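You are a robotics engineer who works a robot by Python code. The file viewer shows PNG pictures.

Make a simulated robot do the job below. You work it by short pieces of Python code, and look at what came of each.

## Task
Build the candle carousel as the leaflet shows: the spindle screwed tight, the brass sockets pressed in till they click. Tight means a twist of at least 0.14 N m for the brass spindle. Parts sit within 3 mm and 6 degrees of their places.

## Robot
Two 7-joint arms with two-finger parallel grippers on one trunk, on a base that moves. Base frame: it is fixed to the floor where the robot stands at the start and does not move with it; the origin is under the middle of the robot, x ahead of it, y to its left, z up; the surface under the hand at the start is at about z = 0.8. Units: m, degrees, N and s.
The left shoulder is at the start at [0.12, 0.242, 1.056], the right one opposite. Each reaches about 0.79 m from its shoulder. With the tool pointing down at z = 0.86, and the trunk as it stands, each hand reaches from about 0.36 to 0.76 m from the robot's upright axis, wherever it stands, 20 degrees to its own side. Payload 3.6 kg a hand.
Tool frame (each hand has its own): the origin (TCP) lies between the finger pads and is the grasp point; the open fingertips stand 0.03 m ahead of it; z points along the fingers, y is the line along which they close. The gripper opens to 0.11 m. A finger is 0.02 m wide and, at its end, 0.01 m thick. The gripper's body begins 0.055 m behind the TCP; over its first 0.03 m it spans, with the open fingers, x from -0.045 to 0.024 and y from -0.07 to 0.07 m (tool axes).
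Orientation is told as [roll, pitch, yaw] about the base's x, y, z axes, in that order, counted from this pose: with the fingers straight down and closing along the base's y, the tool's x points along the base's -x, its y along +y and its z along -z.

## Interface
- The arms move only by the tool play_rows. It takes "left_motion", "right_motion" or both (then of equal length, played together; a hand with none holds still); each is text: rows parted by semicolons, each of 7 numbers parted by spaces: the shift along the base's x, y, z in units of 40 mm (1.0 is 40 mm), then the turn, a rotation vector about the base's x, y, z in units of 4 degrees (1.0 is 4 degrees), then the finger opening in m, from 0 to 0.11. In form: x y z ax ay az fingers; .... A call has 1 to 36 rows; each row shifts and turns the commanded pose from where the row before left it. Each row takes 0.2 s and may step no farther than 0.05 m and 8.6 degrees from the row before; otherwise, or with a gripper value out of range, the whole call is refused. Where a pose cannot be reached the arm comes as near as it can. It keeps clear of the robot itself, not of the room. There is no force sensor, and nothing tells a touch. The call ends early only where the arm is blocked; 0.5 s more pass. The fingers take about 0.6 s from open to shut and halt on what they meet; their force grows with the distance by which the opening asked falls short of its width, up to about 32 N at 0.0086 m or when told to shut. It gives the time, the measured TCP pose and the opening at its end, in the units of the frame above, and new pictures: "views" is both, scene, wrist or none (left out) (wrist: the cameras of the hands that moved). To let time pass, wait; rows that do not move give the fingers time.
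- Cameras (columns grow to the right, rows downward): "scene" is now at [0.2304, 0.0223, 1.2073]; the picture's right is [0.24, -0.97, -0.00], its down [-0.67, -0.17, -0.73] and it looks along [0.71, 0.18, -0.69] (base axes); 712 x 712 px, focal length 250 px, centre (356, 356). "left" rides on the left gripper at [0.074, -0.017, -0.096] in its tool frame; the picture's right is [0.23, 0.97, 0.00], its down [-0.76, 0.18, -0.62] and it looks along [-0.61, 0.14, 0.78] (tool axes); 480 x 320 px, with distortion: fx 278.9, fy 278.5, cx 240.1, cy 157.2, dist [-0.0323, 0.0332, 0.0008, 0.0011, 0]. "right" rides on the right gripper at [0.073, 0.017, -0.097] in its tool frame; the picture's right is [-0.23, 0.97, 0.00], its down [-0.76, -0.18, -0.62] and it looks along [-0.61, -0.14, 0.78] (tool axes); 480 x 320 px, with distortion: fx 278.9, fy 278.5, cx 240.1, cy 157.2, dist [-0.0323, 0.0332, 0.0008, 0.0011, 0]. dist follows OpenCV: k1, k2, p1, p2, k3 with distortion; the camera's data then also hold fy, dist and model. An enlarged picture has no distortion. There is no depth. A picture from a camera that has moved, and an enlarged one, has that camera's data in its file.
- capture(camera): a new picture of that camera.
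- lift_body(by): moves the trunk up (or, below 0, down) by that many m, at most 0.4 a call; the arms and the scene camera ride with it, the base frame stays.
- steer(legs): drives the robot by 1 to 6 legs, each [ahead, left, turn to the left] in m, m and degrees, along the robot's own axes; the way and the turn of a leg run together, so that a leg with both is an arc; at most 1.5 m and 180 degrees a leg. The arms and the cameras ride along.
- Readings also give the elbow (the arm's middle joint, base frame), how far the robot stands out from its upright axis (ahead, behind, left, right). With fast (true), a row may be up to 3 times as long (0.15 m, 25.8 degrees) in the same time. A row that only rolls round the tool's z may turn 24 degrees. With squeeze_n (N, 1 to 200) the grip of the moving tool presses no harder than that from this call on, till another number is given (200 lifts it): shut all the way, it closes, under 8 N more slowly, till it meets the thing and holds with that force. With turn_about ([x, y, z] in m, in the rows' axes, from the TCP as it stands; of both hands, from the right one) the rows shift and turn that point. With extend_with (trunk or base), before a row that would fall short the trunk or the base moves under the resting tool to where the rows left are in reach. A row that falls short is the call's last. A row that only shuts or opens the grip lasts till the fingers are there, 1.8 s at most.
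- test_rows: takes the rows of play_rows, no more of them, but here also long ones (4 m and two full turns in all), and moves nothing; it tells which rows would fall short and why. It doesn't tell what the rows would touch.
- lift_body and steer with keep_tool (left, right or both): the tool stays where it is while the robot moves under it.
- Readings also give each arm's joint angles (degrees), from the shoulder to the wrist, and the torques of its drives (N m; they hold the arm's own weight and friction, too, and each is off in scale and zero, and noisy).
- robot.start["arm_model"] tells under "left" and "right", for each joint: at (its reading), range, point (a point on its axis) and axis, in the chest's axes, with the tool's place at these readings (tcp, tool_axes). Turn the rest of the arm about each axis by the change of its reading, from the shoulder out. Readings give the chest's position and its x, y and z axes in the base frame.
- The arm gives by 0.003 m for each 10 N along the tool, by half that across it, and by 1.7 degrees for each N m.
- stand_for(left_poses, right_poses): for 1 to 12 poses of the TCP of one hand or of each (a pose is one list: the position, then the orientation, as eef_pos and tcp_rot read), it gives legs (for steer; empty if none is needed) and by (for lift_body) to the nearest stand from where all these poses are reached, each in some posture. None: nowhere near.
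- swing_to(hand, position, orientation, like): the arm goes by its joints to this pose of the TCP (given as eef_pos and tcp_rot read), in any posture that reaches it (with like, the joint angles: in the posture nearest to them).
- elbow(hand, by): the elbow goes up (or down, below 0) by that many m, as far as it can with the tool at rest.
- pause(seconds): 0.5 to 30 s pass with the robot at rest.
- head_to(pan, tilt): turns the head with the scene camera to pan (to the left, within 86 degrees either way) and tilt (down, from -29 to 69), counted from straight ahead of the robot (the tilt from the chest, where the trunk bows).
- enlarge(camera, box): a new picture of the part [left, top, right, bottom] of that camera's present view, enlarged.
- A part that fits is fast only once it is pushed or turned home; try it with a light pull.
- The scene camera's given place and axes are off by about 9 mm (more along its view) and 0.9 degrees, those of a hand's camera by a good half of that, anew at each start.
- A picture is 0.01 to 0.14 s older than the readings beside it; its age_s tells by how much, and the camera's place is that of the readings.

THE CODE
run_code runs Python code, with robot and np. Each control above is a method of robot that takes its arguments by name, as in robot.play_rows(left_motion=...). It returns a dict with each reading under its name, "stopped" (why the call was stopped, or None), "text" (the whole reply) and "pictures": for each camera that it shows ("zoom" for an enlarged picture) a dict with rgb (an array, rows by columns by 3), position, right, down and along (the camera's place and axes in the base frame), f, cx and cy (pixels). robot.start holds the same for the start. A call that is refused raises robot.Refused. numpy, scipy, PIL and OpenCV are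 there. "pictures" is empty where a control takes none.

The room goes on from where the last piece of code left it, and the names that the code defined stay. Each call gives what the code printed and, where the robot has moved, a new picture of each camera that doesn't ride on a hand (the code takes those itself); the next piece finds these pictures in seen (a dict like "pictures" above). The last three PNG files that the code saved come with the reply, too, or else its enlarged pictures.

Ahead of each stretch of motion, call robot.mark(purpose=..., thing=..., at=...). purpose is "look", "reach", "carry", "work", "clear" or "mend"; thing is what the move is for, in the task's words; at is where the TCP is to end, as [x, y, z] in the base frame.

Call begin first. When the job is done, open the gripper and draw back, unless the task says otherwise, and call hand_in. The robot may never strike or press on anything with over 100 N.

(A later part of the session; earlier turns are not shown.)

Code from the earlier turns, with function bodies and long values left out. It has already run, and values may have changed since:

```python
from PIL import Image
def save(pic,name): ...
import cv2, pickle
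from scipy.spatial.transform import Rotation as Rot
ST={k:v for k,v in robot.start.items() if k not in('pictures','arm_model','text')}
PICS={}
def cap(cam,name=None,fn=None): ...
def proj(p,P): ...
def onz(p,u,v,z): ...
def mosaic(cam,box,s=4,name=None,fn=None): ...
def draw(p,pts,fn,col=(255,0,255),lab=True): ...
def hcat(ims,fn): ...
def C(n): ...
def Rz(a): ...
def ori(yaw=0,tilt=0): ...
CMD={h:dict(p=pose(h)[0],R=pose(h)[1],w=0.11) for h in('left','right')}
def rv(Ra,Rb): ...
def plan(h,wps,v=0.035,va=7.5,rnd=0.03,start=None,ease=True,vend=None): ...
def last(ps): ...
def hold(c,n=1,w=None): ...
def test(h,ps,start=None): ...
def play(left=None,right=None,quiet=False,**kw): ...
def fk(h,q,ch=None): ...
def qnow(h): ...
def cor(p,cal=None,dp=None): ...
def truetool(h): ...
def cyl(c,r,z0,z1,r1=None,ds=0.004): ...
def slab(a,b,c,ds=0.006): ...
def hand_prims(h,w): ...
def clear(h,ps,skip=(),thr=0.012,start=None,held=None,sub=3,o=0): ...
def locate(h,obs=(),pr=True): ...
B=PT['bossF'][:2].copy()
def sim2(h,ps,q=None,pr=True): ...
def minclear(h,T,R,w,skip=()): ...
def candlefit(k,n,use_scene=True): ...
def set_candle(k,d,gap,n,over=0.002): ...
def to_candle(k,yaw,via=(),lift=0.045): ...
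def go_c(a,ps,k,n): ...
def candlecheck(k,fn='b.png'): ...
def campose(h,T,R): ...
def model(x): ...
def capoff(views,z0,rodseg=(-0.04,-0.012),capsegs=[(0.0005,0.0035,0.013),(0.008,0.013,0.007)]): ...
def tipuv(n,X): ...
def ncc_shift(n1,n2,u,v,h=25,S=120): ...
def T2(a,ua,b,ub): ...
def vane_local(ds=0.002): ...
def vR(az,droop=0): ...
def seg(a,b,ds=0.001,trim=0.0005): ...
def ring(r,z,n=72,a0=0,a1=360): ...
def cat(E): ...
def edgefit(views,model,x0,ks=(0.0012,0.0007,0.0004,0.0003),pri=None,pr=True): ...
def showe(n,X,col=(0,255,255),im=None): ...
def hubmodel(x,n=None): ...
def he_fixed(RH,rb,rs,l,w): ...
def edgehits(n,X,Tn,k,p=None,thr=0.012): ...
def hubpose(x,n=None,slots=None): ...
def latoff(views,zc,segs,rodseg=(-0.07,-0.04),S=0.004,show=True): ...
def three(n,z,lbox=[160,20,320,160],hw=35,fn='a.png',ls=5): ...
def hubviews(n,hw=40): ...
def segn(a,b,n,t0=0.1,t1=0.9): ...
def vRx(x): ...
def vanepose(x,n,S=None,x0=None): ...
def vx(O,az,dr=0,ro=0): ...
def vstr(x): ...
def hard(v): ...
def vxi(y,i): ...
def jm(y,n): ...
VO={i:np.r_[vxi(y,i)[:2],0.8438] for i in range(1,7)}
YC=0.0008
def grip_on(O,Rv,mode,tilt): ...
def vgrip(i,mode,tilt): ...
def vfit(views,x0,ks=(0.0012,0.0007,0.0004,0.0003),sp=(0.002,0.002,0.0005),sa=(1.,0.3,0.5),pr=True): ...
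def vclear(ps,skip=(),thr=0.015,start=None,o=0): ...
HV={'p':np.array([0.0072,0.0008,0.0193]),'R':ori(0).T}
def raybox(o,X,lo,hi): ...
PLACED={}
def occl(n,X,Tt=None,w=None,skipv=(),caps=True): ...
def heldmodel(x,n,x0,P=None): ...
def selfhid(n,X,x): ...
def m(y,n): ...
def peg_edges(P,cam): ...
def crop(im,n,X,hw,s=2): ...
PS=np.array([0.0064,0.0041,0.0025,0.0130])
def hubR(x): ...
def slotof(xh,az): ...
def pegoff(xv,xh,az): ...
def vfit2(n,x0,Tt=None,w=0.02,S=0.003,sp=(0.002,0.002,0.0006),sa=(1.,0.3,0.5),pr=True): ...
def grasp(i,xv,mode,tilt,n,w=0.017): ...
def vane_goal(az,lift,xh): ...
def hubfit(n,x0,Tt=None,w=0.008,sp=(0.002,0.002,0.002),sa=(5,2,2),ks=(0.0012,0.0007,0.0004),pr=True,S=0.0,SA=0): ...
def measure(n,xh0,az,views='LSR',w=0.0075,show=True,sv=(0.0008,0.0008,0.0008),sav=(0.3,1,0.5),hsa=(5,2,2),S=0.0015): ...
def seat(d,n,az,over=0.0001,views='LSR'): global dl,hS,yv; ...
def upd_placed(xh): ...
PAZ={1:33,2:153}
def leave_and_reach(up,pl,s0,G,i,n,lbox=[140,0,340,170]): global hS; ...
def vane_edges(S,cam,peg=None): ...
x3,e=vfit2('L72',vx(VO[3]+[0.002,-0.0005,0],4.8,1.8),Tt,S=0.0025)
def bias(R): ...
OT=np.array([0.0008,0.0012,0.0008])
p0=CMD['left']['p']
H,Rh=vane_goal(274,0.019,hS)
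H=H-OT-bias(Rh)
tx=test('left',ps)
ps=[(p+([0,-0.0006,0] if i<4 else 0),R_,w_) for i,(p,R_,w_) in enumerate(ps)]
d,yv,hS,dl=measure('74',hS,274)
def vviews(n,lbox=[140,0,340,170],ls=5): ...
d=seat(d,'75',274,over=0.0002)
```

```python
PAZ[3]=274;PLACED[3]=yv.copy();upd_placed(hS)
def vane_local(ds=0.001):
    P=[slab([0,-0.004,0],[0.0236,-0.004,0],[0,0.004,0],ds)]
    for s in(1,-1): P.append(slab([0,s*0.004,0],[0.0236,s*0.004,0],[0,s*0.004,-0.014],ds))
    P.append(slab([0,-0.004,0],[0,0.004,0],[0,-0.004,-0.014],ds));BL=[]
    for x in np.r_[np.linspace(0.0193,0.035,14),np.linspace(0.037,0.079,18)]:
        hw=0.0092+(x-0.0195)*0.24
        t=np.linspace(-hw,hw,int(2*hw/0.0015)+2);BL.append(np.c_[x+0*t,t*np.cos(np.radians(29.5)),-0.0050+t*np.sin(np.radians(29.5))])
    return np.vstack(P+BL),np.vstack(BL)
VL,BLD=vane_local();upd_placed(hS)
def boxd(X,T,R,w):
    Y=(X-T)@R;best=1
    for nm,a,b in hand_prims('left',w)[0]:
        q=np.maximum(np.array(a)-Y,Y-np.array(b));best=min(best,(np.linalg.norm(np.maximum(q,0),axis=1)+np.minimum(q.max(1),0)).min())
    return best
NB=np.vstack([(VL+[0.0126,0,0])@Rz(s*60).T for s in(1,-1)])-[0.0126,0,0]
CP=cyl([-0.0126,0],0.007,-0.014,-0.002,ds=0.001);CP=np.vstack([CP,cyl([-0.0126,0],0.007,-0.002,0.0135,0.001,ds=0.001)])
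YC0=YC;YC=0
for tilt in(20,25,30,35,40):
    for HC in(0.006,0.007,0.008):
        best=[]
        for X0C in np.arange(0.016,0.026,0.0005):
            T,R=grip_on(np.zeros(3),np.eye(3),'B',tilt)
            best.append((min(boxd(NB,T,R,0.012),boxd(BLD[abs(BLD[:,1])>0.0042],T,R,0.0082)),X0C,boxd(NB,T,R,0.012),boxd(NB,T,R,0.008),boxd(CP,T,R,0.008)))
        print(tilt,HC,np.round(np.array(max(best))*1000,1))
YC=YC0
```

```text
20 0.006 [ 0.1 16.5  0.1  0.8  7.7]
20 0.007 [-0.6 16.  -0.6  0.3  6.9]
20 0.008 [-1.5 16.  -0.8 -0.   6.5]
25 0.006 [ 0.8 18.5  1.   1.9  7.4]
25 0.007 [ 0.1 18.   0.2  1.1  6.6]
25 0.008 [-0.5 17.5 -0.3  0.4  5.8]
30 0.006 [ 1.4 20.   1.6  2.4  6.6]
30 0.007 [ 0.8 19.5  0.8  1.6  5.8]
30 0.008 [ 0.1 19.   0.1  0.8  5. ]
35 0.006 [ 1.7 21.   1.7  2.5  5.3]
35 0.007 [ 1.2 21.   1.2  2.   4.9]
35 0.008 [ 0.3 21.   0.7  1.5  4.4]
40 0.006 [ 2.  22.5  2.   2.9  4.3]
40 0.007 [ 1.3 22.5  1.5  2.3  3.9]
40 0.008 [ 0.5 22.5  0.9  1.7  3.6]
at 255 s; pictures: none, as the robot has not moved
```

```python
X0C,HC,TILT=0.0198,0.0065,30
def yawtilt(az,mode,tilt): return Rz(az)@(ori(0,tilt) if mode=='A' else ori(180,-tilt))
def sim_seq(seq,q,start):
    for i,mode,az in seq:
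        Tg,Rg=vgrip(i,mode,TILT);mid=Rot.from_rotvec(0.6*rv(start['R'],Rg)).as_matrix()@start['R']
        pl=plan('left',[(start['p']+[0,0,0.035],None,None),(np.r_[0.52,0.27,1.10],mid,0.02),(Tg+[0,0,0.1],Rg,None),(Tg,None,None)],start=start)
        print('pick',i,mode,end=' ');q=sim2('left',pl,q);pts=fk('left',q)[2];print('    wrist',pts[5].round(2),'err',np.linalg.norm(fk('left',q)[0]-Tg).round(4),minclear('left',Tg,Rg,0.018,skip=('v%d'%i,'rack')))
        S_,Rs=slotof(hS,az);Tp_,Rp_=grip_on(S_+Rs@[-PS[0],0,0.0139],vR(az,0),mode,TILT)
        m1=Rot.from_rotvec(0.4*rv(Rg,Rp_)).as_matrix()@Rg;m2=Rot.from_rotvec(0.8*rv(Rg,Rp_)).as_matrix()@Rg
        pl=plan('left',[(Tg+[0,0,0.07],None,0.008),(np.r_[0.53,0.27,1.07],m1,None),(np.r_[0.5,0.16,1.13],m2,None),(Tp_+[0,0,0.06],Rp_,None),(Tp_,None,None)],start=last(pl))
        print('  set',az,end=' ');q=sim2('left',pl,q);pts=fk('left',q)[2];print('    wrist',pts[5].round(2),'err',np.linalg.norm(fk('left',q)[0]-Tp_).round(4),minclear('left',Tp_,Rp_,0.012))
        start=last(pl)
    return q
sim_seq([(4,'B',334.6),(5,'B',214.6),(6,'A',94.6)],qnow('left'),CMD['left']);print()
sim_seq([(4,'B',334.6),(5,'B',94.6),(6,'B',214.6)],qnow('left'),CMD['left']);print()
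sim_seq([(4,'B',214.6),(5,'A',94.6),(6,'B',334.6)],qnow('left'),CMD['left']);
```

```text
pick 4 B pred q [ 118.   69. -108.  120. -137.   80.   39.] min margin 23 elbow [0.26 0.52 1.07] arm clearance {}
    wrist [0.46 0.32 1.04] err 0.0 (np.float64(0.026252780368141236), 'boardtip')
  set 334.6 pred q [ 137.   35.  -88.  120. -114.   96.   35.] min margin 23 elbow [0.36 0.39 1.2 ] arm clearance {}
    wrist [0.39 0.11 1.23] err 0.0 (np.float64(0.0008492038257766157), 'p1tip')
pick 5 B pred q [ 121.   77. -110.  118. -133.   76.   30.] min margin 25 elbow [0.22 0.54 1.07] arm clearance {}
    wrist [0.46 0.37 1.04] err 0.0 (np.float64(0.02574574859866644), 'v4tip')
  set 214.6 pred q [ 132.   28.  -93.   90.  -76.  115. -117.] min margin 26 elbow [0.38 0.36 1.18] arm clearance {}
    wrist [0.54 0.12 1.23] err 0.0 (np.float64(0.0009493118748339148), 'p3tip')
pick 6 A pred q [ 133.   82. -122.  113. -127.   71. -159.] min margin 3 elbow [0.19 0.55 1.07] arm clearance {}
    wrist [0.45 0.43 1.04] err 0.0 (np.float64(0.024319180657319677), 'v5tip')
  set 94.6 pred q [ 144.    9. -104.   90. -121.  151.  -75.] min margin 8 elbow [0.37 0.26 1.24] arm clearance {}
    wrist [ 0.47 -0.01  1.23] err 0.0 (np.float64(0.0009129044346866107), 'p1tip')

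pick 4 B pred q [ 118.   69. -108.  120. -137.   80.   39.] min margin 23 elbow [0.26 0.52 1.07] arm clearance {}
    wrist [0.46 0.32 1.04] err 0.0 (np.float64(0.026252780368141236), 'boardtip')
  set 334.6 pred q [ 137.   35.  -88.  120. -114.   96.   35.] min margin 23 elbow [0.36 0.39 1.2 ] arm clearance {}
    wrist [0.39 0.11 1.23] err 0.0 (np.float64(0.0008492038257766157), 'p1tip')
pick 5 B pred q [ 121.   77. -110.  118. -133.   76.   30.] min margin 25 elbow [0.22 0.54 1.07] arm clearance {}
    wrist [0.46 0.37 1.04] err 0.0 (np.float64(0.02574574859866644), 'v4tip')
  set 94.6 pred q [ 142.   10. -101.   90. -129.  158.  101.] min margin 3 elbow [0.38 0.27 1.23] arm clearance {}
    wrist [ 0.47 -0.01  1.23] err 0.0 (np.float64(0.0007922710021345813), 'p2tip')
pick 6 B pred q [ 129.   82. -119.  113. -127.   72.   21.] min margin 6 elbow [0.19 0.55 1.07] arm clearance {}
    wrist [0.45 0.43 1.04] err 0.0 (np.float64(0.025860762479476274), 'v5tip')
  set 214.6 pred q [ 134.   28.  -97.   90.  -72.  112. -118.] min margin 26 elbow [0.38 0.36 1.19] arm clearance {}
    wrist [0.54 0.12 1.23] err 0.0 (np.float64(0.0009493118748339148), 'p3tip')

pick 4 B pred q [ 118.   69. -108.  120. -137.   80.   39.] min margin 23 elbow [0.26 0.52 1.07] arm clearance {}
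    wrist [0.46 0.32 1.04] err 0.0 (np.float64(0.026252780368141236), 'boardtip')
  set 214.6 pred q [ 131.   28.  -92.   90.  -77.  115. -116.] min margin 23 elbow [0.39 0.36 1.17] arm clearance {}
    wrist [0.54 0.12 1.23] err 0.0 (np.float64(0.0009493118748339148), 'p3tip')
pick 5 A pred q [ 128.   76. -118.  118. -131.   74. -148.] min margin 13 elbow [0.22 0.54 1.08] arm clearance {}
    wrist [0.46 0.37 1.04] err 0.0 (np.float64(0.024198897024832133), 'v4tip')
  set 94.6 pred q [ 144.    9. -104.   90. -123.  152.  -76.] min margin 9 elbow [0.37 0.26 1.24] arm clearance {}
    wrist [ 0.47 -0.01  1.23] err 0.0 (np.float64(0.0009129044346866107), 'p1tip')
pick 6 B pred q [  93.   83.  -79.  113. -131.   78.   17.] min margin 11 elbow [0.19 0.55 1.05] arm clearance {}
    wrist [0.45 0.43 1.04] err 0.0 (np.float64(0.025860762479476274), 'v5tip')
  set 334.6 pred q [ 119.   31.  -68.  120. -133.  119.   24.] min margin 24 elbow [0.39 0.38 1.13] arm clearance {}
    wrist [0.39 0.11 1.23] err 0.0 (np.float64(0.0008492038257766157), 'p1tip')
at 255 s; pictures: none, as the robot has not moved
```

```python
X0O,HO=0.0282,0.0065
def grip_on(O,Rv,mode,tilt):
    Rl=ori(0,tilt) if mode=='A' else ori(180,-tilt);t=np.radians(tilt)
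    if tilt==0: tip=np.array([0.0075,0,-0.010])
    elif tilt>0: tip=np.array([X0C-0.013,0,-HC])+0.01*np.array([np.cos(t),0,np.sin(t)])
    else: tip=np.array([X0O-0.013,0,-HO])-0.01*np.array([np.cos(t),0,np.sin(t)])
    return O+Rv@(tip-0.03*Rl[:,2]-YC*Rl[:,1]),Rv@Rl
YC=0
for tilt in(-20,-25,-30,-35):
    for HO in(0.006,0.007,0.008):
        best=[]
        for X0O in np.arange(0.022,0.033,0.0005):
            T,R=grip_on(np.zeros(3),np.eye(3),'A',tilt)
            best.append((min(boxd(NB,T,R,0.012),boxd(BLD[abs(BLD[:,1])>0.0042],T,R,0.0082)),X0O,boxd(NB,T,R,0.012),boxd(NB,T,R,0.008),boxd(CP,T,R,0.008)))
        print(tilt,HO,np.round(np.array(max(best))*1000,1))
YC=YC0;X0O,HO=0.0282,0.0065
def sim_seq(seq,q,start):
    for i,mode,az,tl in seq:
        Tg,Rg=vgrip(i,mode,tl);mid=Rot.from_rotvec(0.6*rv(start['R'],Rg)).as_matrix()@start['R']
        pl=plan('left',[(start['p']+[0,0,0.035],None,None),(np.r_[0.52,0.27,1.10],mid,0.02),(Tg+[0,0,0.1],Rg,None),(Tg,None,None)],start=start)
        print('pick',i,mode,end=' ');q=sim2('left',pl,q);pts=fk('left',q)[2];print('    wrist',pts[5].round(2),'err',np.linalg.norm(fk('left',q)[0]-Tg).round(4),minclear('left',Tg,Rg,0.018,skip=('v%d'%i,'rack','board')))
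        S_,Rs=slotof(hS,az);Tp_,Rp_=grip_on(S_+Rs@[-PS[0],0,0.0139],vR(az,0),mode,tl)
        m1=Rot.from_rotvec(0.4*rv(Rg,Rp_)).as_matrix()@Rg;m2=Rot.from_rotvec(0.8*rv(Rg,Rp_)).as_matrix()@Rg
        pl=plan('left',[(Tg+[0,0,0.07],None,0.008),(np.r_[0.53,0.27,1.07],m1,None),(np.r_[0.5,0.16,1.13],m2,None),(Tp_+[0,0,0.06],Rp_,None),(Tp_,None,None)],start=last(pl))
        print('  set',az,end=' ');q=sim2('left',pl,q);pts=fk('left',q)[2];print('    wrist',pts[5].round(2),'err',np.linalg.norm(fk('left',q)[0]-Tp_).round(4),minclear('left',Tp_,Rp_,0.012))
        start=last(pl)
    return q
sim_seq([(4,'B',334.6,30),(5,'B',214.6,30),(6,'A',94.6,-30)],qnow('left'),CMD['left']);print()
sim_seq([(4,'B',334.6,30),(5,'B',214.6,30),(6,'B',94.6,-30)],qnow('left'),CMD['left']);print()
sim_seq([(4,'B',334.6,30),(5,'B',94.6,-30),(6,'B',214.6,30)],qnow('left'),CMD['left']);print()
sim_seq([(4,'A',94.6,-30),(5,'B',334.6,30),(6,'B',214.6,30)],qnow('left'),CMD['left']);print()
```

```text
-20 0.006 [-0.2 30.5 -0.   0.3  5.7]
-20 0.007 [-0.8 30.5 -0.8 -0.5  5.3]
-20 0.008 [-1.3 31.  -0.9 -0.5  5.5]
-25 0.006 [ 0.7 29.   0.7  1.1  5.6]
-25 0.007 [-0.  29.  -0.   0.4  5.2]
-25 0.008 [-0.7 29.5 -0.7 -0.3  5.3]
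-30 0.006 [ 1.3 27.5  1.3  1.8  5.5]
-30 0.007 [ 0.5 28.   0.6  1.2  5.6]
-30 0.008 [-0.  28.   0.   0.5  5.2]
-35 0.006 [ 1.6 26.   1.6  2.2  5.5]
-35 0.007 [ 1.  26.5  1.1  1.7  5.6]
-35 0.008 [ 0.3 26.5  0.3  0.9  5.3]
pick 4 B pred q [ 118.   69. -108.  120. -137.   80.   39.] min margin 23 elbow [0.26 0.52 1.07] arm clearance {}
    wrist [0.46 0.32 1.04] err 0.0 (np.float64(0.026768155139299737), 'v5tip')
  set 334.6 pred q [ 137.   35.  -88.  120. -114.   96.   35.] min margin 23 elbow [0.36 0.39 1.2 ] arm clearance {}
    wrist [0.39 0.11 1.23] err 0.0 (np.float64(0.0008492038257766157), 'p1tip')
pick 5 B pred q [ 121.   77. -110.  118. -133.   76.   30.] min margin 25 elbow [0.22 0.54 1.07] arm clearance {}
    wrist [0.46 0.37 1.04] err 0.0 (np.float64(0.02574574859866644), 'v4tip')
  set 214.6 pred q [ 132.   28.  -93.   90.  -76.  115. -117.] min margin 26 elbow [0.38 0.36 1.18] arm clearance {}
    wrist [0.54 0.12 1.23] err 0.0 (np.float64(0.0009493118748339148), 'p3tip')
pick 6 A pred q [ 133.   66. -100.  105.  -99.  130. -161.] min margin 11 elbow [0.26 0.51 1.12] arm clearance {}
    wrist [0.5  0.36 1.18] err 0.2267 (np.float64(0.022561020204761226), 'v5fing')
  set 94.6 pred q [116.  45. -67. 113. -97. 102. -43.] min margin 11 elbow [0.36 0.44 1.11] arm clearance {}
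    wrist [0.46 0.2  1.23] err 0.0 (np.float64(0.0010735104338076686), 'p1tip')

pick 4 B pred q [ 118.   69. -108.  120. -137.   80.   39.] min margin 23 elbow [0.26 0.52 1.07] arm clearance {}
    wrist [0.46 0.32 1.04] err 0.0 (np.float64(0.026768155139299737), 'v5tip')
  set 334.6 pred q [ 137.   35.  -88.  120. -114.   96.   35.] min margin 23 elbow [0.36 0.39 1.2 ] arm clearance {}
    wrist [0.39 0.11 1.23] err 0.0 (np.float64(0.0008492038257766157), 'p1tip')
pick 5 B pred q [ 121.   77. -110.  118. -133.   76.   30.] min margin 25 elbow [0.22 0.54 1.07] arm clearance {}
    wrist [0.46 0.37 1.04] err 0.0 (np.float64(0.02574574859866644), 'v4tip')
  set 214.6 pred q [ 132.   28.  -93.   90.  -76.  115. -117.] min margin 26 elbow [0.38 0.36 1.18] arm clearance {}
    wrist [0.54 0.12 1.23] err 0.0 (np.float64(0.0009493118748339148), 'p3tip')
pick 6 B pred q [ 117.   38. -129.   44. -110.  137.  -48.] min margin 5 elbow [0.38 0.41 1.09] arm clearance {}
    wrist [0.66 0.45 1.03] err 0.0 (np.float64(0.0238131136415394), 'v5fing')
  set 94.6 pred q [115.  45. -66. 113. -97. 103. 137.] min margin 12 elbow [0.36 0.44 1.1 ] arm clearance {}
    wrist [0.46 0.2  1.23] err 0.0 (np.float64(0.0008569798805032552), 'p2tip')

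pick 4 B pred q [ 118.   69. -108.  120. -137.   80.   39.] min margin 23 elbow [0.26 0.52 1.07] arm clearance {}
    wrist [0.46 0.32 1.04] err 0.0 (np.float64(0.026768155139299737), 'v5tip')
  set 334.6 pred q [ 137.   35.  -88.  120. -114.   96.   35.] min margin 23 elbow [0.36 0.39 1.2 ] arm clearance {}
    wrist [0.39 0.11 1.23] err 0.0 (np.float64(0.0008492038257766157), 'p1tip')
pick 5 B pred q [ 119.   36. -127.   51. -105.  133.  -37.] min margin 11 elbow [0.39 0.41 1.09] arm clearance {}
    wrist [0.67 0.39 1.03] err 0.0 (np.float64(0.02371690156841415), 'v4fing')
  set 94.6 pred q [125.  47. -78. 113. -89.  94. 138.] min margin 16 elbow [0.34 0.45 1.13] arm clearance {}
    wrist [0.46 0.2  1.23] err 0.0 (np.float64(0.0008569798805032552), 'p2tip')
pick 6 B pred q [ 127.   82. -116.  113. -128.   72.   20.] min margin 25 elbow [0.19 0.55 1.07] arm clearance {}
    wrist [0.45 0.43 1.04] err 0.0 (np.float64(0.025860762479476274), 'v5tip')
  set 214.6 pred q [ 133.   28.  -95.   90.  -74.  113. -117.] min margin 28 elbow [0.38 0.36 1.18] arm clearance {}
    wrist [0.54 0.12 1.23] err 0.0 (np.float64(0.0009493118748339148), 'p3tip')

pick 4 A pred q [ 147.   41. -122.   94.  -93.  132. -170.] min margin 2 elbow [0.32 0.43 1.21] arm clearance {}
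    wrist [0.55 0.25 1.2 ] err 0.1988 (np.float64(0.027492585575365047), 'v5tip')
  set 94.6 pred q [ 143.   47. -101.  113.  -73.   80.  -45.] min margin 2 elbow [0.31 0.45 1.19] arm clearance {}
    wrist [0.46 0.2  1.23] err 0.0 (np.float64(0.0010735104338076686), 'p1tip')
pick 5 B pred q [ 136.   74. -128.  118. -129.   70.   34.] min margin 13 elbow [0.22 0.54 1.09] arm clearance {}
    wrist [0.46 0.37 1.04] err 0.0 (np.float64(0.02574574859866644), 'v4tip')
  set 334.6 pred q [ 148.   34.  -99.  120. -104.   84.   38.] min margin 14 elbow [0.33 0.39 1.23] arm clearance {}
    wrist [0.39 0.11 1.23] err 0.0 (np.float64(0.0008492038257766157), 'p1tip')
pick 6 B pred q [ 136.   81. -126.  113. -126.   70.   22.] min margin 13 elbow [0.19 0.55 1.07] arm clearance {}
    wrist [0.45 0.43 1.04] err 0.0 (np.float64(0.025860762479476274), 'v5tip')
  set 214.6 pred q [ 137.   27. -101.   90.  -69.  110. -119.] min margin 20 elbow [0.37 0.36 1.2 ] arm clearance {}
    wrist [0.54 0.12 1.23] err 0.0 (np.float64(0.0009493118748339148), 'p3tip')
at 255 s; pictures: none, as the robot has not moved
```

```python
S_,Rs=slotof(hS,94.6);Tp_,Rp_=grip_on(S_+Rs@[-PS[0],0,0.0139],vR(94.6,0),'A',30)
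pt=plan('left',[(Tp_+[0,0,0.07],Rp_,None),(Tp_,None,None)]);print(test('left',pt));sim2('left',pt)
cL=CMD['left'];s0=dict(p=cL['p'],R=cL['R'],w=0.015)
up=plan('left',[(cL['p']+[0,0,0.040],None,None)],start=s0,v=0.02)
Tg,Rg=vgrip(4,'B',30);G=Tg-np.array([0.0005,0.0008,0.0])-bias(Rg)
mid=Rot.from_rotvec(0.6*rv(cL['R'],Rg)).as_matrix()@cL['R']
pl=plan('left',[(np.r_[0.515,0.26,1.10],mid,0.02),(G+[0,0,0.09],Rg,None),(G+[0,0,0.016],None,None)],start=last(up),rnd=0.04,v=0.035,va=8)
clear('left',up+pl,start=s0,thr=0.03,o=OT*0.5);sim2('left',up+pl);tx=test('left',hold(s0)+up+pl);print(tx)
```

```text
every row is in reach
pred q [ 152.    6. -114.   90. -103.  136.  -68.] min margin 10 elbow [0.35 0.25 1.27] arm clearance {}
clearance left 20 rows: {'rod-tip': (np.float64(11.6), 0), 'rod-fing': (np.float64(29.8), 0), 'cap-tip': (np.float64(7.5), 0), 'cap-fing': (np.float64(12.8), 0), 'hub-tip': (np.float64(5.7), 0), 'p1-tip': (np.float64(15.0), 0), 'p1-fing': (np.float64(22.3), 0), 'p2-tip': (np.float64(14.7), 0), 'p2-fing': (np.float64(22.0), 0), 'p3-tip': (np.float64(-0.3), 0), 'p3-fing': (np.float64(17.6), 0), 'v4-tip': (np.float64(11.9), 19), 'rack-tip': (np.float64(26.1), 19)}
pred q [ 120.   69. -107.  120. -136.   82.   37.] min margin 23 elbow [0.26 0.52 1.08] arm clearance {}
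every row is in reach
at 255 s; pictures: scene
```

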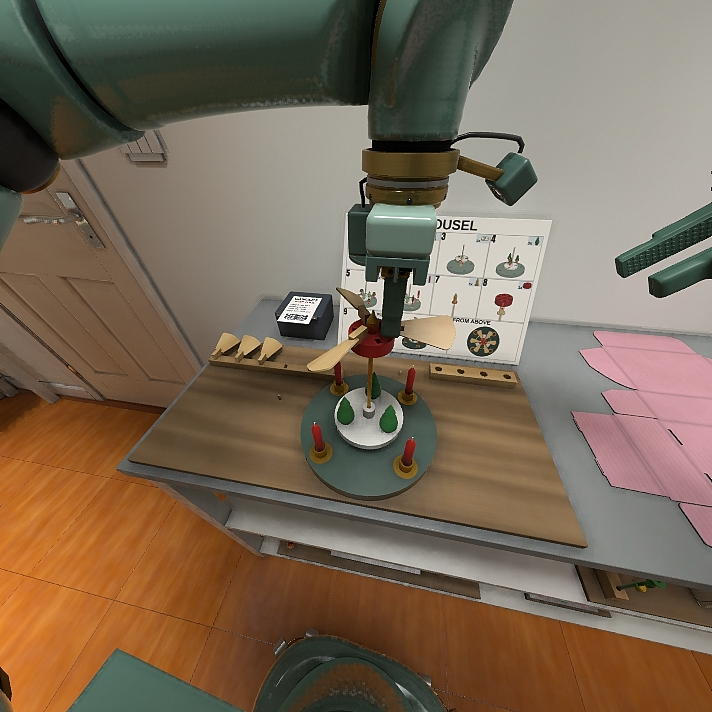

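```python
up=plan('left',[(cL['p']+[0,0.002,0.040],None,None)],start=s0,v=0.02)
pl=plan('left',[(np.r_[0.515,0.26,1.10],mid,0.02),(G+[0,0,0.09],Rg,None),(G+[0,0,0.016],None,None)],start=last(up),rnd=0.04,v=0.035,va=8)
x4=leave_and_reach(up,pl,s0,G,4,'76')
u,v=proj(cor(cap('scene')),VO[4]);mosaic('scene',[u-25,v-32,u+25,v+18],14,'S76b')
hcat([PICS['S76b']['rgb'],PICS['R76']['rgb'][::-1,::-1]],'c.png')
```

```text
left t 260.6 [0.5533 0.3299 0.8865] [0.3, 27.8, -175.1] w 0.0192 err mm [2.2 2.3 1.6] deg [-0.28  0.18 -0.04] 
   q [117.7, 69.2, -103.9, 119.7, -135.7, 82.5, 36.3] tau [11.43, -0.68, 6.8, -0.07, -0.42, -0.5, -0.06]
locate left off mm [2.37 1.65 1.14] deg [-0.25  0.14 -0.06] res []
locate right off mm [-1.77 -0.68 -0.37] deg [-0.04  0.07 -0.15] res []
hub S76 d mm [ 0.51  0.13 -0.54] az,tilt [34.41 -0.06  0.31] pts 122 good 0.87
L76 O [0.5495 0.3269 0.8443] az/droop/roll [ 4.97  1.86 -0.11] shift [ 0.44 -0.45  0.53] peak 2.76
[(712, 711, 3), (544, 1021, 3)]
at 261 s; pictures: scene, a.png, b.png, c.png
```

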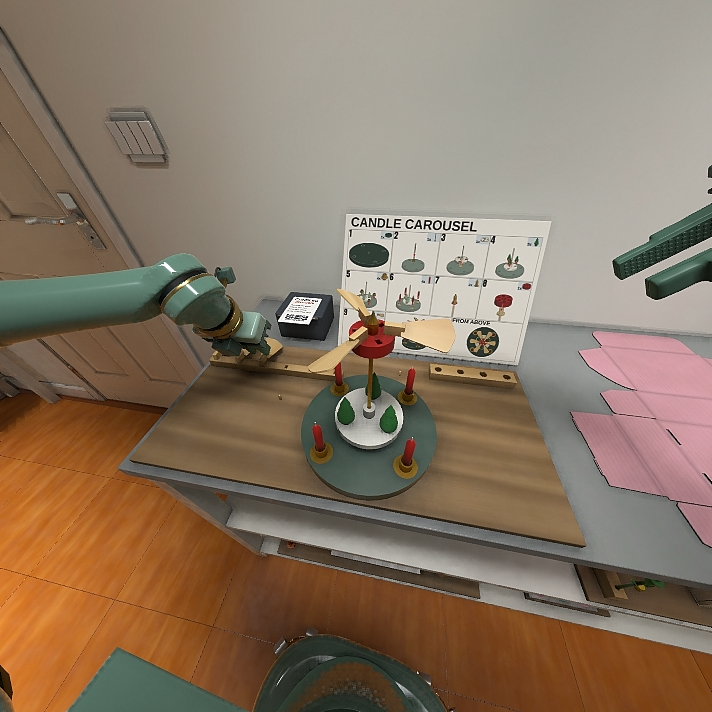

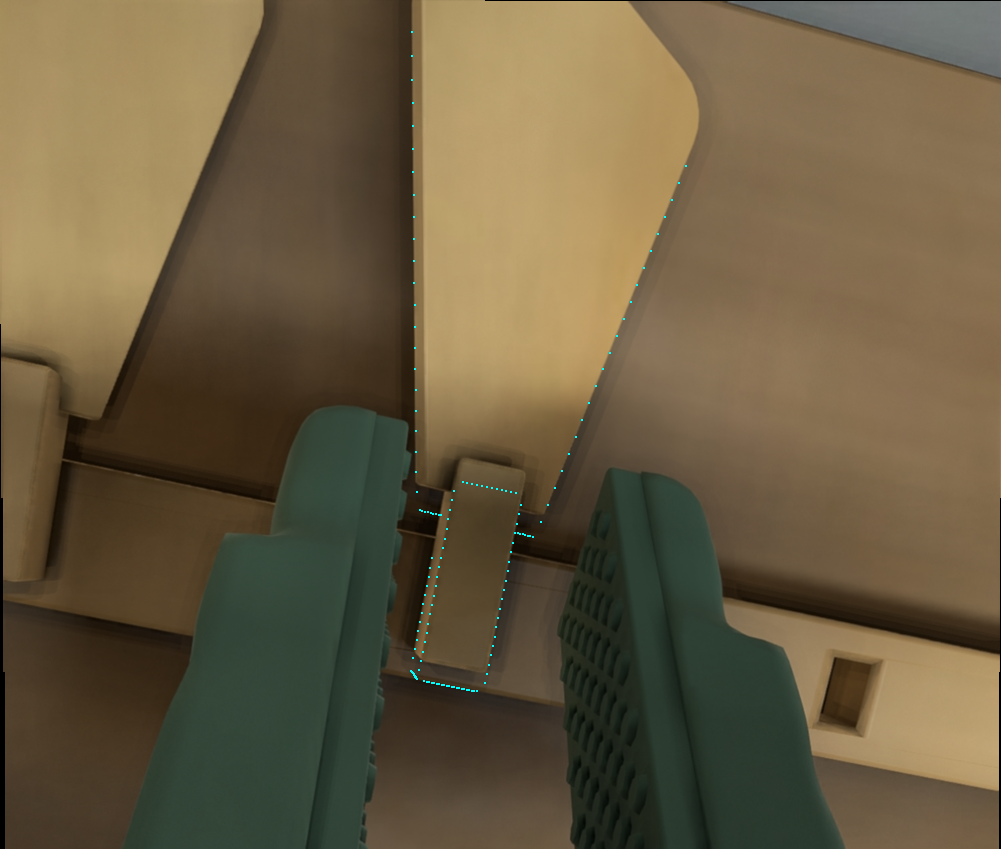

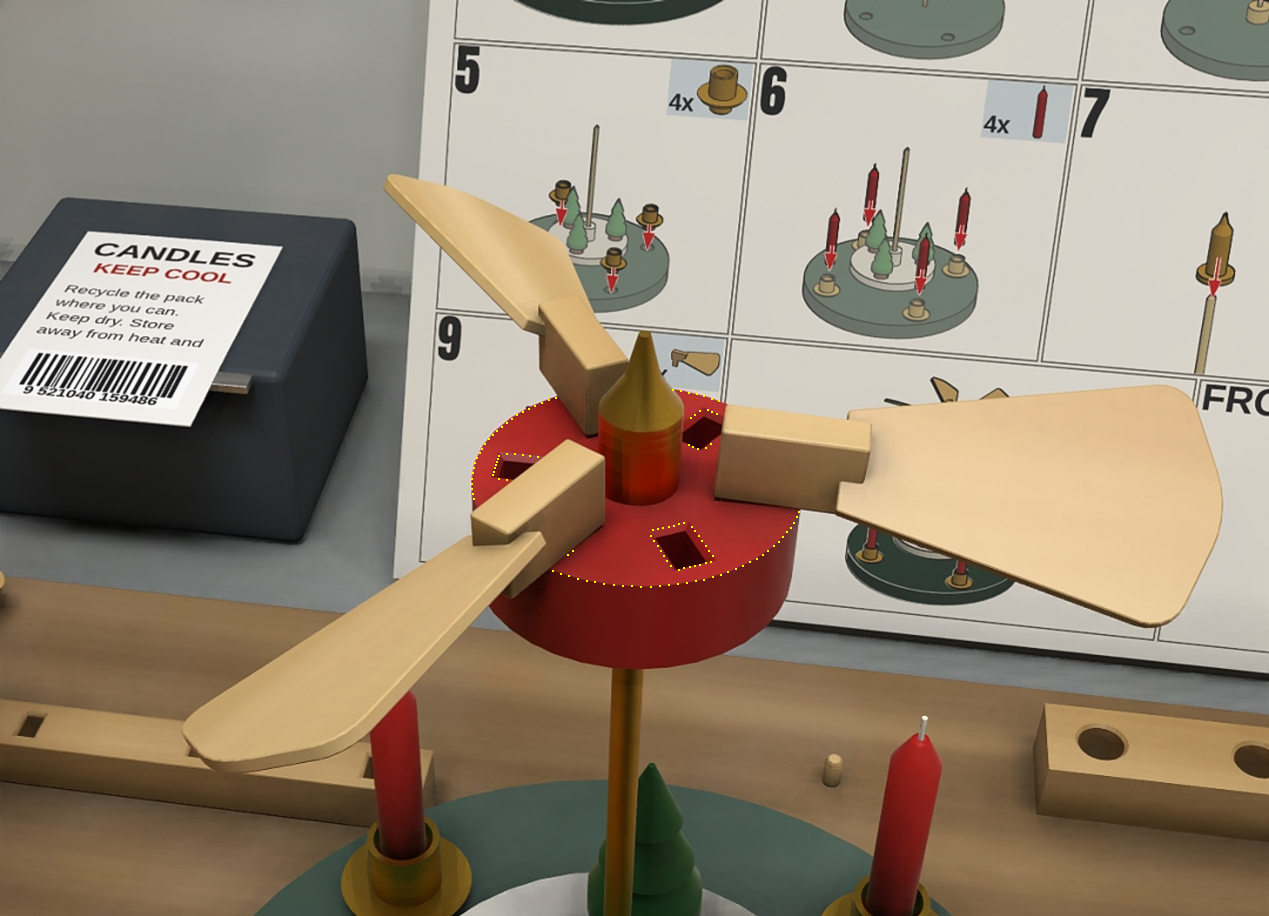

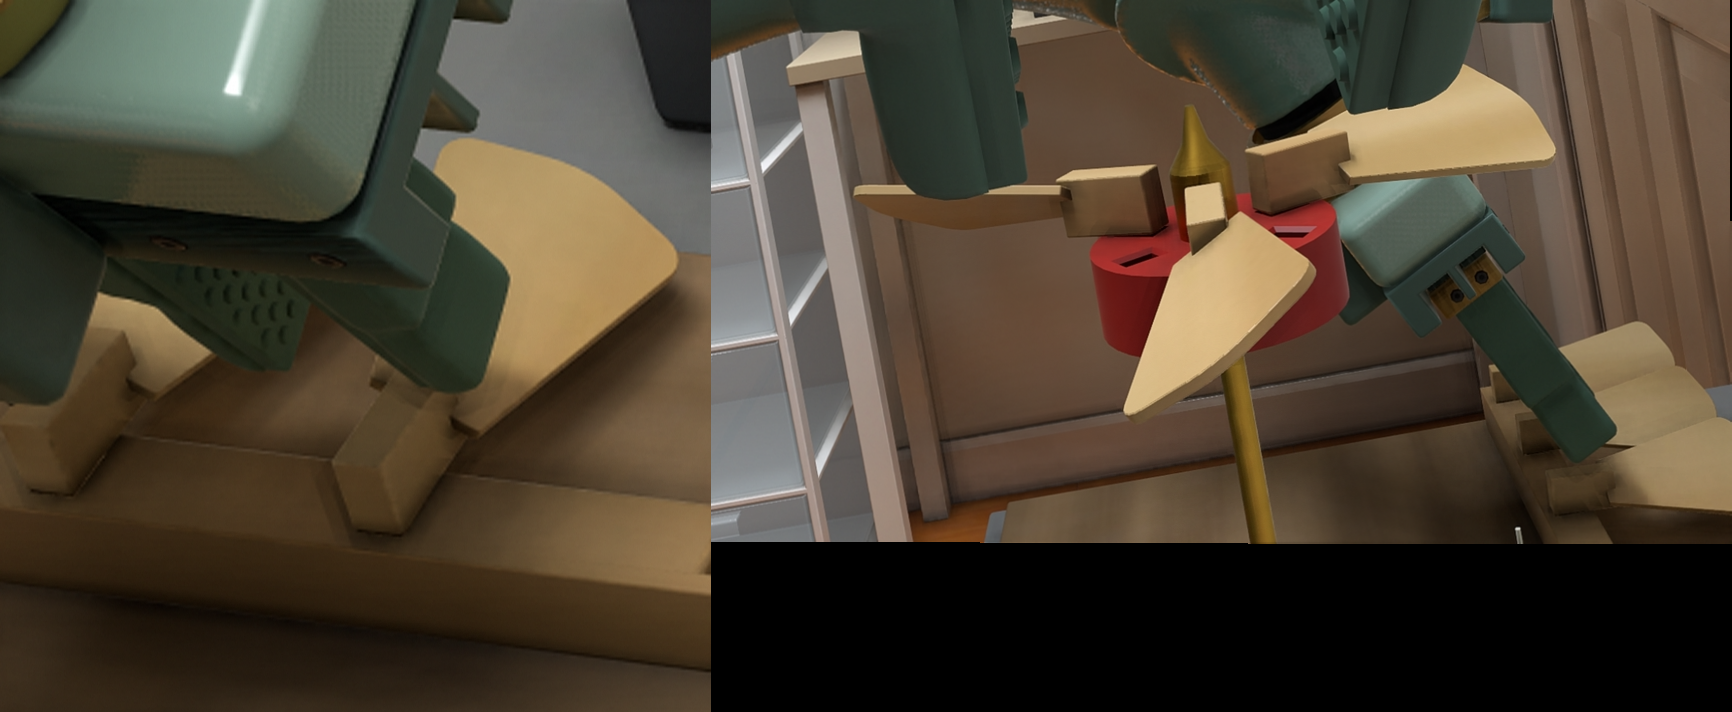

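```python
BT=0.0026
def vane_edges(S,cam,peg=None):
    L,Wd,Hh,xb,hw,sl,pt,zc=S;w=Wd/2;pt=pt/0.02;sl=sl*100;E=[]
    inner=cam[0]<0;side={1:cam[1]>0.004,-1:cam[1]<-0.004};nb=np.array([0,-np.sin(pt),np.cos(pt)])
    E+=[segn([0,-w,0],[0,w,0],22),segn([L,-w,0],[L,w,0],16)]
    for s in(1,-1):
        E.append(segn([0,s*w,0],[L,s*w,0],20,0.05,0.95))
        if inner or side[s]: E.append(segn([0,s*w,0],[0,s*w,-Hh],11))
        if side[s]: E.append(segn([0,s*w,-Hh],[0.016,s*w,-Hh],12))
        u=np.array([0,s*np.cos(pt),np.sin(pt)*s]);c=lambda x:np.array([x,0,zc])+u*(hw+(x-xb)*sl)
        vis=(cam-c(0.04))@(u-[sl,0,0])>0
        o=-nb*BT if vis else 0*nb
        E.append(segn(c(xb)+o,c(0.068)+o,14,0.04,1))
        E.append(segn(np.array([xb,0,zc])+u*0.005,c(xb),9))
    if inner: E.append(segn([0,-w,-Hh],[0,w,-Hh],12))
    return cat(E)
Tt=truetool('left');T,R=Tt;pL=C('L76')
P=np.array([onz(pL,*uv,z) for uv,z in(((419,656),0.8438),((483,669),0.8438),((461,458),0.843),((525,471),0.843))]);print(P.round(4),np.linalg.norm(P[:2].mean(0)-P[2:].mean(0)))
x4,e=vfit2('L76',vx(P[:2].mean(0),4.8,1.8),Tt,S=0.001);imL=showe('L76',e)
xs4,e=vfit2('S76b',vx(VO[4],4.8,1.8),None,S=0.001,sp=(0.001,0.001,0.0002));dl4=x4[:3]-xs4[:3];print(dl4*1000)
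w=ST['left_width']
def corners(T,R,w): return {f'{s}{a}':T+R@[a*0.01,s*w/2+YC,0.03] for s in(1,-1) for a in(1,-1)}
imS=draw(C('S76b'),corners(T-dl4,R,w),'a.png');hcat([showe('S76b',e,im=imS),imL],'a.png')
u,v=proj(cor(cap('right')),VO[4]+[0.02,0,0.01]);mosaic('right',[u-20,v-14,u+20,v+13],12,'R76b')
xr4,e=vfit2('R76b',xs4,None,S=0.002,sp=(0.001,0.0003,0.001));imR=draw(C('R76b'),corners(T-dl4+xr4[:3]-xs4[:3],R,w),'b.png');Image.fromarray(cv2.resize(showe('R76b',e,im=imR),None,fx=2,fy=2)).save('b.png')
```

```text
[[0.5518 0.3313 0.8438]
 [0.5524 0.3236 0.8438]
 [0.5752 0.3329 0.843 ]
 [0.576  0.3253 0.843 ]] 0.02354030650992058
L76 O [0.5522 0.3272 0.8439] az/droop/roll [ 4.41  2.13 -0.09] shift [ 0.09 -0.24  0.13] peak 1.6
S76b O [0.5496 0.3281 0.8438] az/droop/roll [ 4.61  1.47 -0.57] shift [0.55 0.73 0.05] peak 1.21
[ 2.597  -0.8962  0.0838]
[(712, 711, 3), (849, 1001, 3)]
R76b O [0.55   0.3263 0.844 ] az/droop/roll [ 4.2   1.51 -1.03] shift [ 0.35 -1.75  0.16] peak 1.39
at 261 s; pictures: a.png, b.png
```

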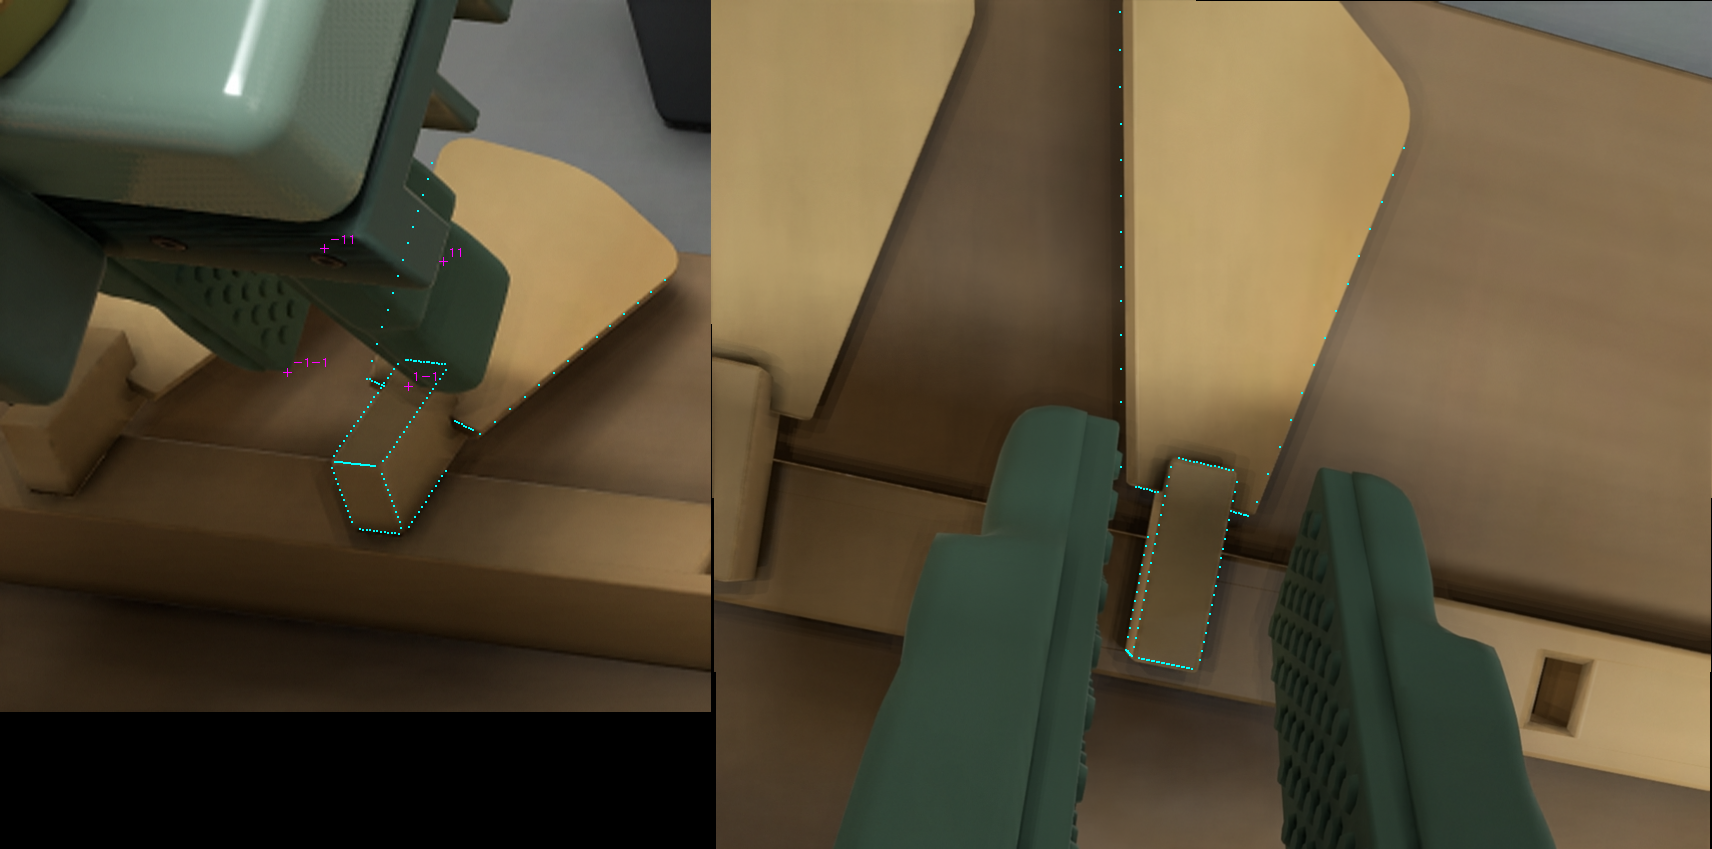

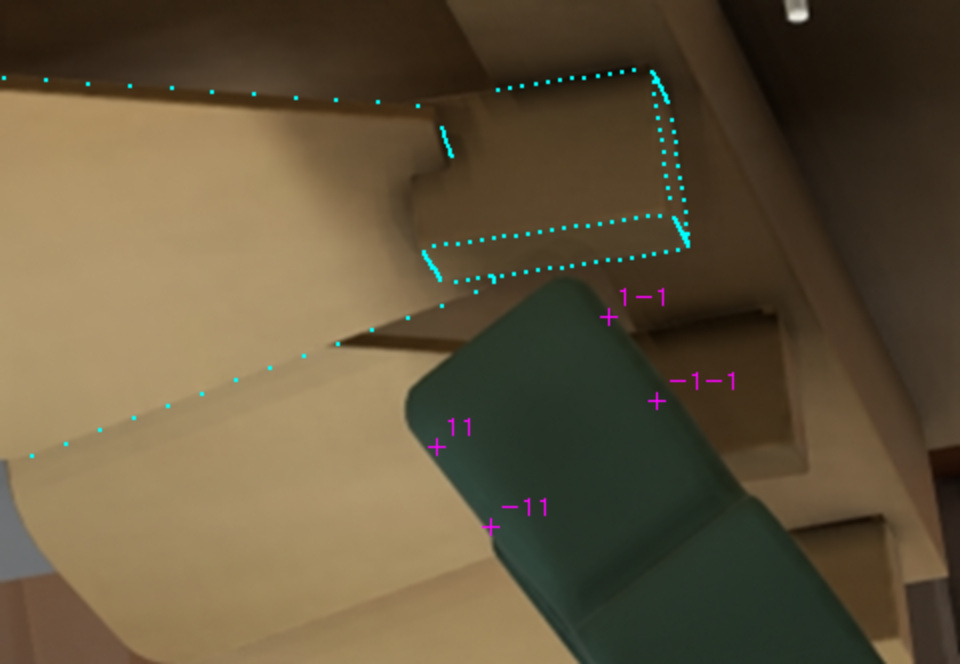

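```python
X0C,HC=0.0196,0.0068
def to_grip(i,xv,mode,tilt,n,w=0.016):
    Tg,Rg=grip_on(xv[:3],vR(4.8,1.8),mode,tilt);T,R=truetool('left');d=Tg-T;print('move',d*1000,np.degrees(rv(R,Rg)))
    G2=CMD['left']['p']+d
    ps=plan('left',[(G2,Rg,w)],v=0.012)
    robot.mark(purpose='reach',thing='vane',at=G2.tolist())
    r=play(left=ps);return check_grip(i,xv+np.r_[0,0,0,0,0,0],mode,tilt,n)
def check_grip(i,xv,mode,tilt,n,w=None):
    locate('left');mosaic('left',[160,0,320,170],6,'L'+n);Tt=truetool('left');T,R=Tt;w=w or ST['left_width']
    xb,e=vfit2('L'+n,xv,Tt,w,S=0.002,sp=(0.002,0.002,0.0005),sa=(0.5,0.3,0.3));imL=showe('L'+n,e)
    u,v=proj(cor(cap('scene')),VO[i]);mosaic('scene',[u-25,v-32,u+25,v+18],14,'S'+n)
    dl=xb[:3]-VO[i];cs=corners(T,R,w);Rv=vR(4.8,1.8)
    print('pad corners in vane frame mm',{k:(Rv.T@(c-xb[:3])*1000).round(1) for k,c in cs.items()})
    imS=showe('S'+n,vanepose(vx(VO[i],4.8,1.8),'S'+n)[0],im=draw(C('S'+n),corners(T-dl,R,w),'a.png'));hcat([imS,imL],'a.png')
    u,v=proj(cor(cap('right')),VO[i]+[0.02,0,0.005]);mosaic('right',[u-16,v-11,u+16,v+10],15,'R'+n);Image.fromarray(cv2.resize(PICS['R'+n]['rgb'][::-1,::-1],None,fx=2,fy=2,interpolation=cv2.INTER_CUBIC)).save('b.png')
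    return xb
x4b=to_grip(4,x4,'B',30,'77')
```

```text
move [ -0.2492  -1.1459 -17.9597] [ 0.2672 -0.3397  0.0569]
left t 261.7 [0.5506 0.3266 0.8685] [0.2, 28.1, -175.2] w 0.0158 err mm [-0.2  0.2  1.6] deg [-0.18  0.08 -0.09] 
   q [115.2, 69.0, -104.4, 120.0, -137.9, 80.5, 38.7] tau [11.89, -0.2, 6.86, -0.05, -0.35, -0.45, -0.07]
locate left off mm [0.56 0.62 1.63] deg [-0.17  0.11 -0.12] res []
L77 O [0.5514 0.3269 0.8448] az/droop/roll [ 4.43  2.02 -0.14] shift [-0.82 -0.29  0.83] peak 2.58
pad corners in vane frame mm {'11': array([22.8, -8.7,  2.8]), '1-1': array([ 5.5, -8.6, -7.2]), '-11': array([22.8,  7.1,  2.8]), '-1-1': array([ 5.5,  7.2, -7.2])}
[(712, 711, 3), (1025, 964, 3)]
at 262 s; pictures: scene, a.png, b.png
```

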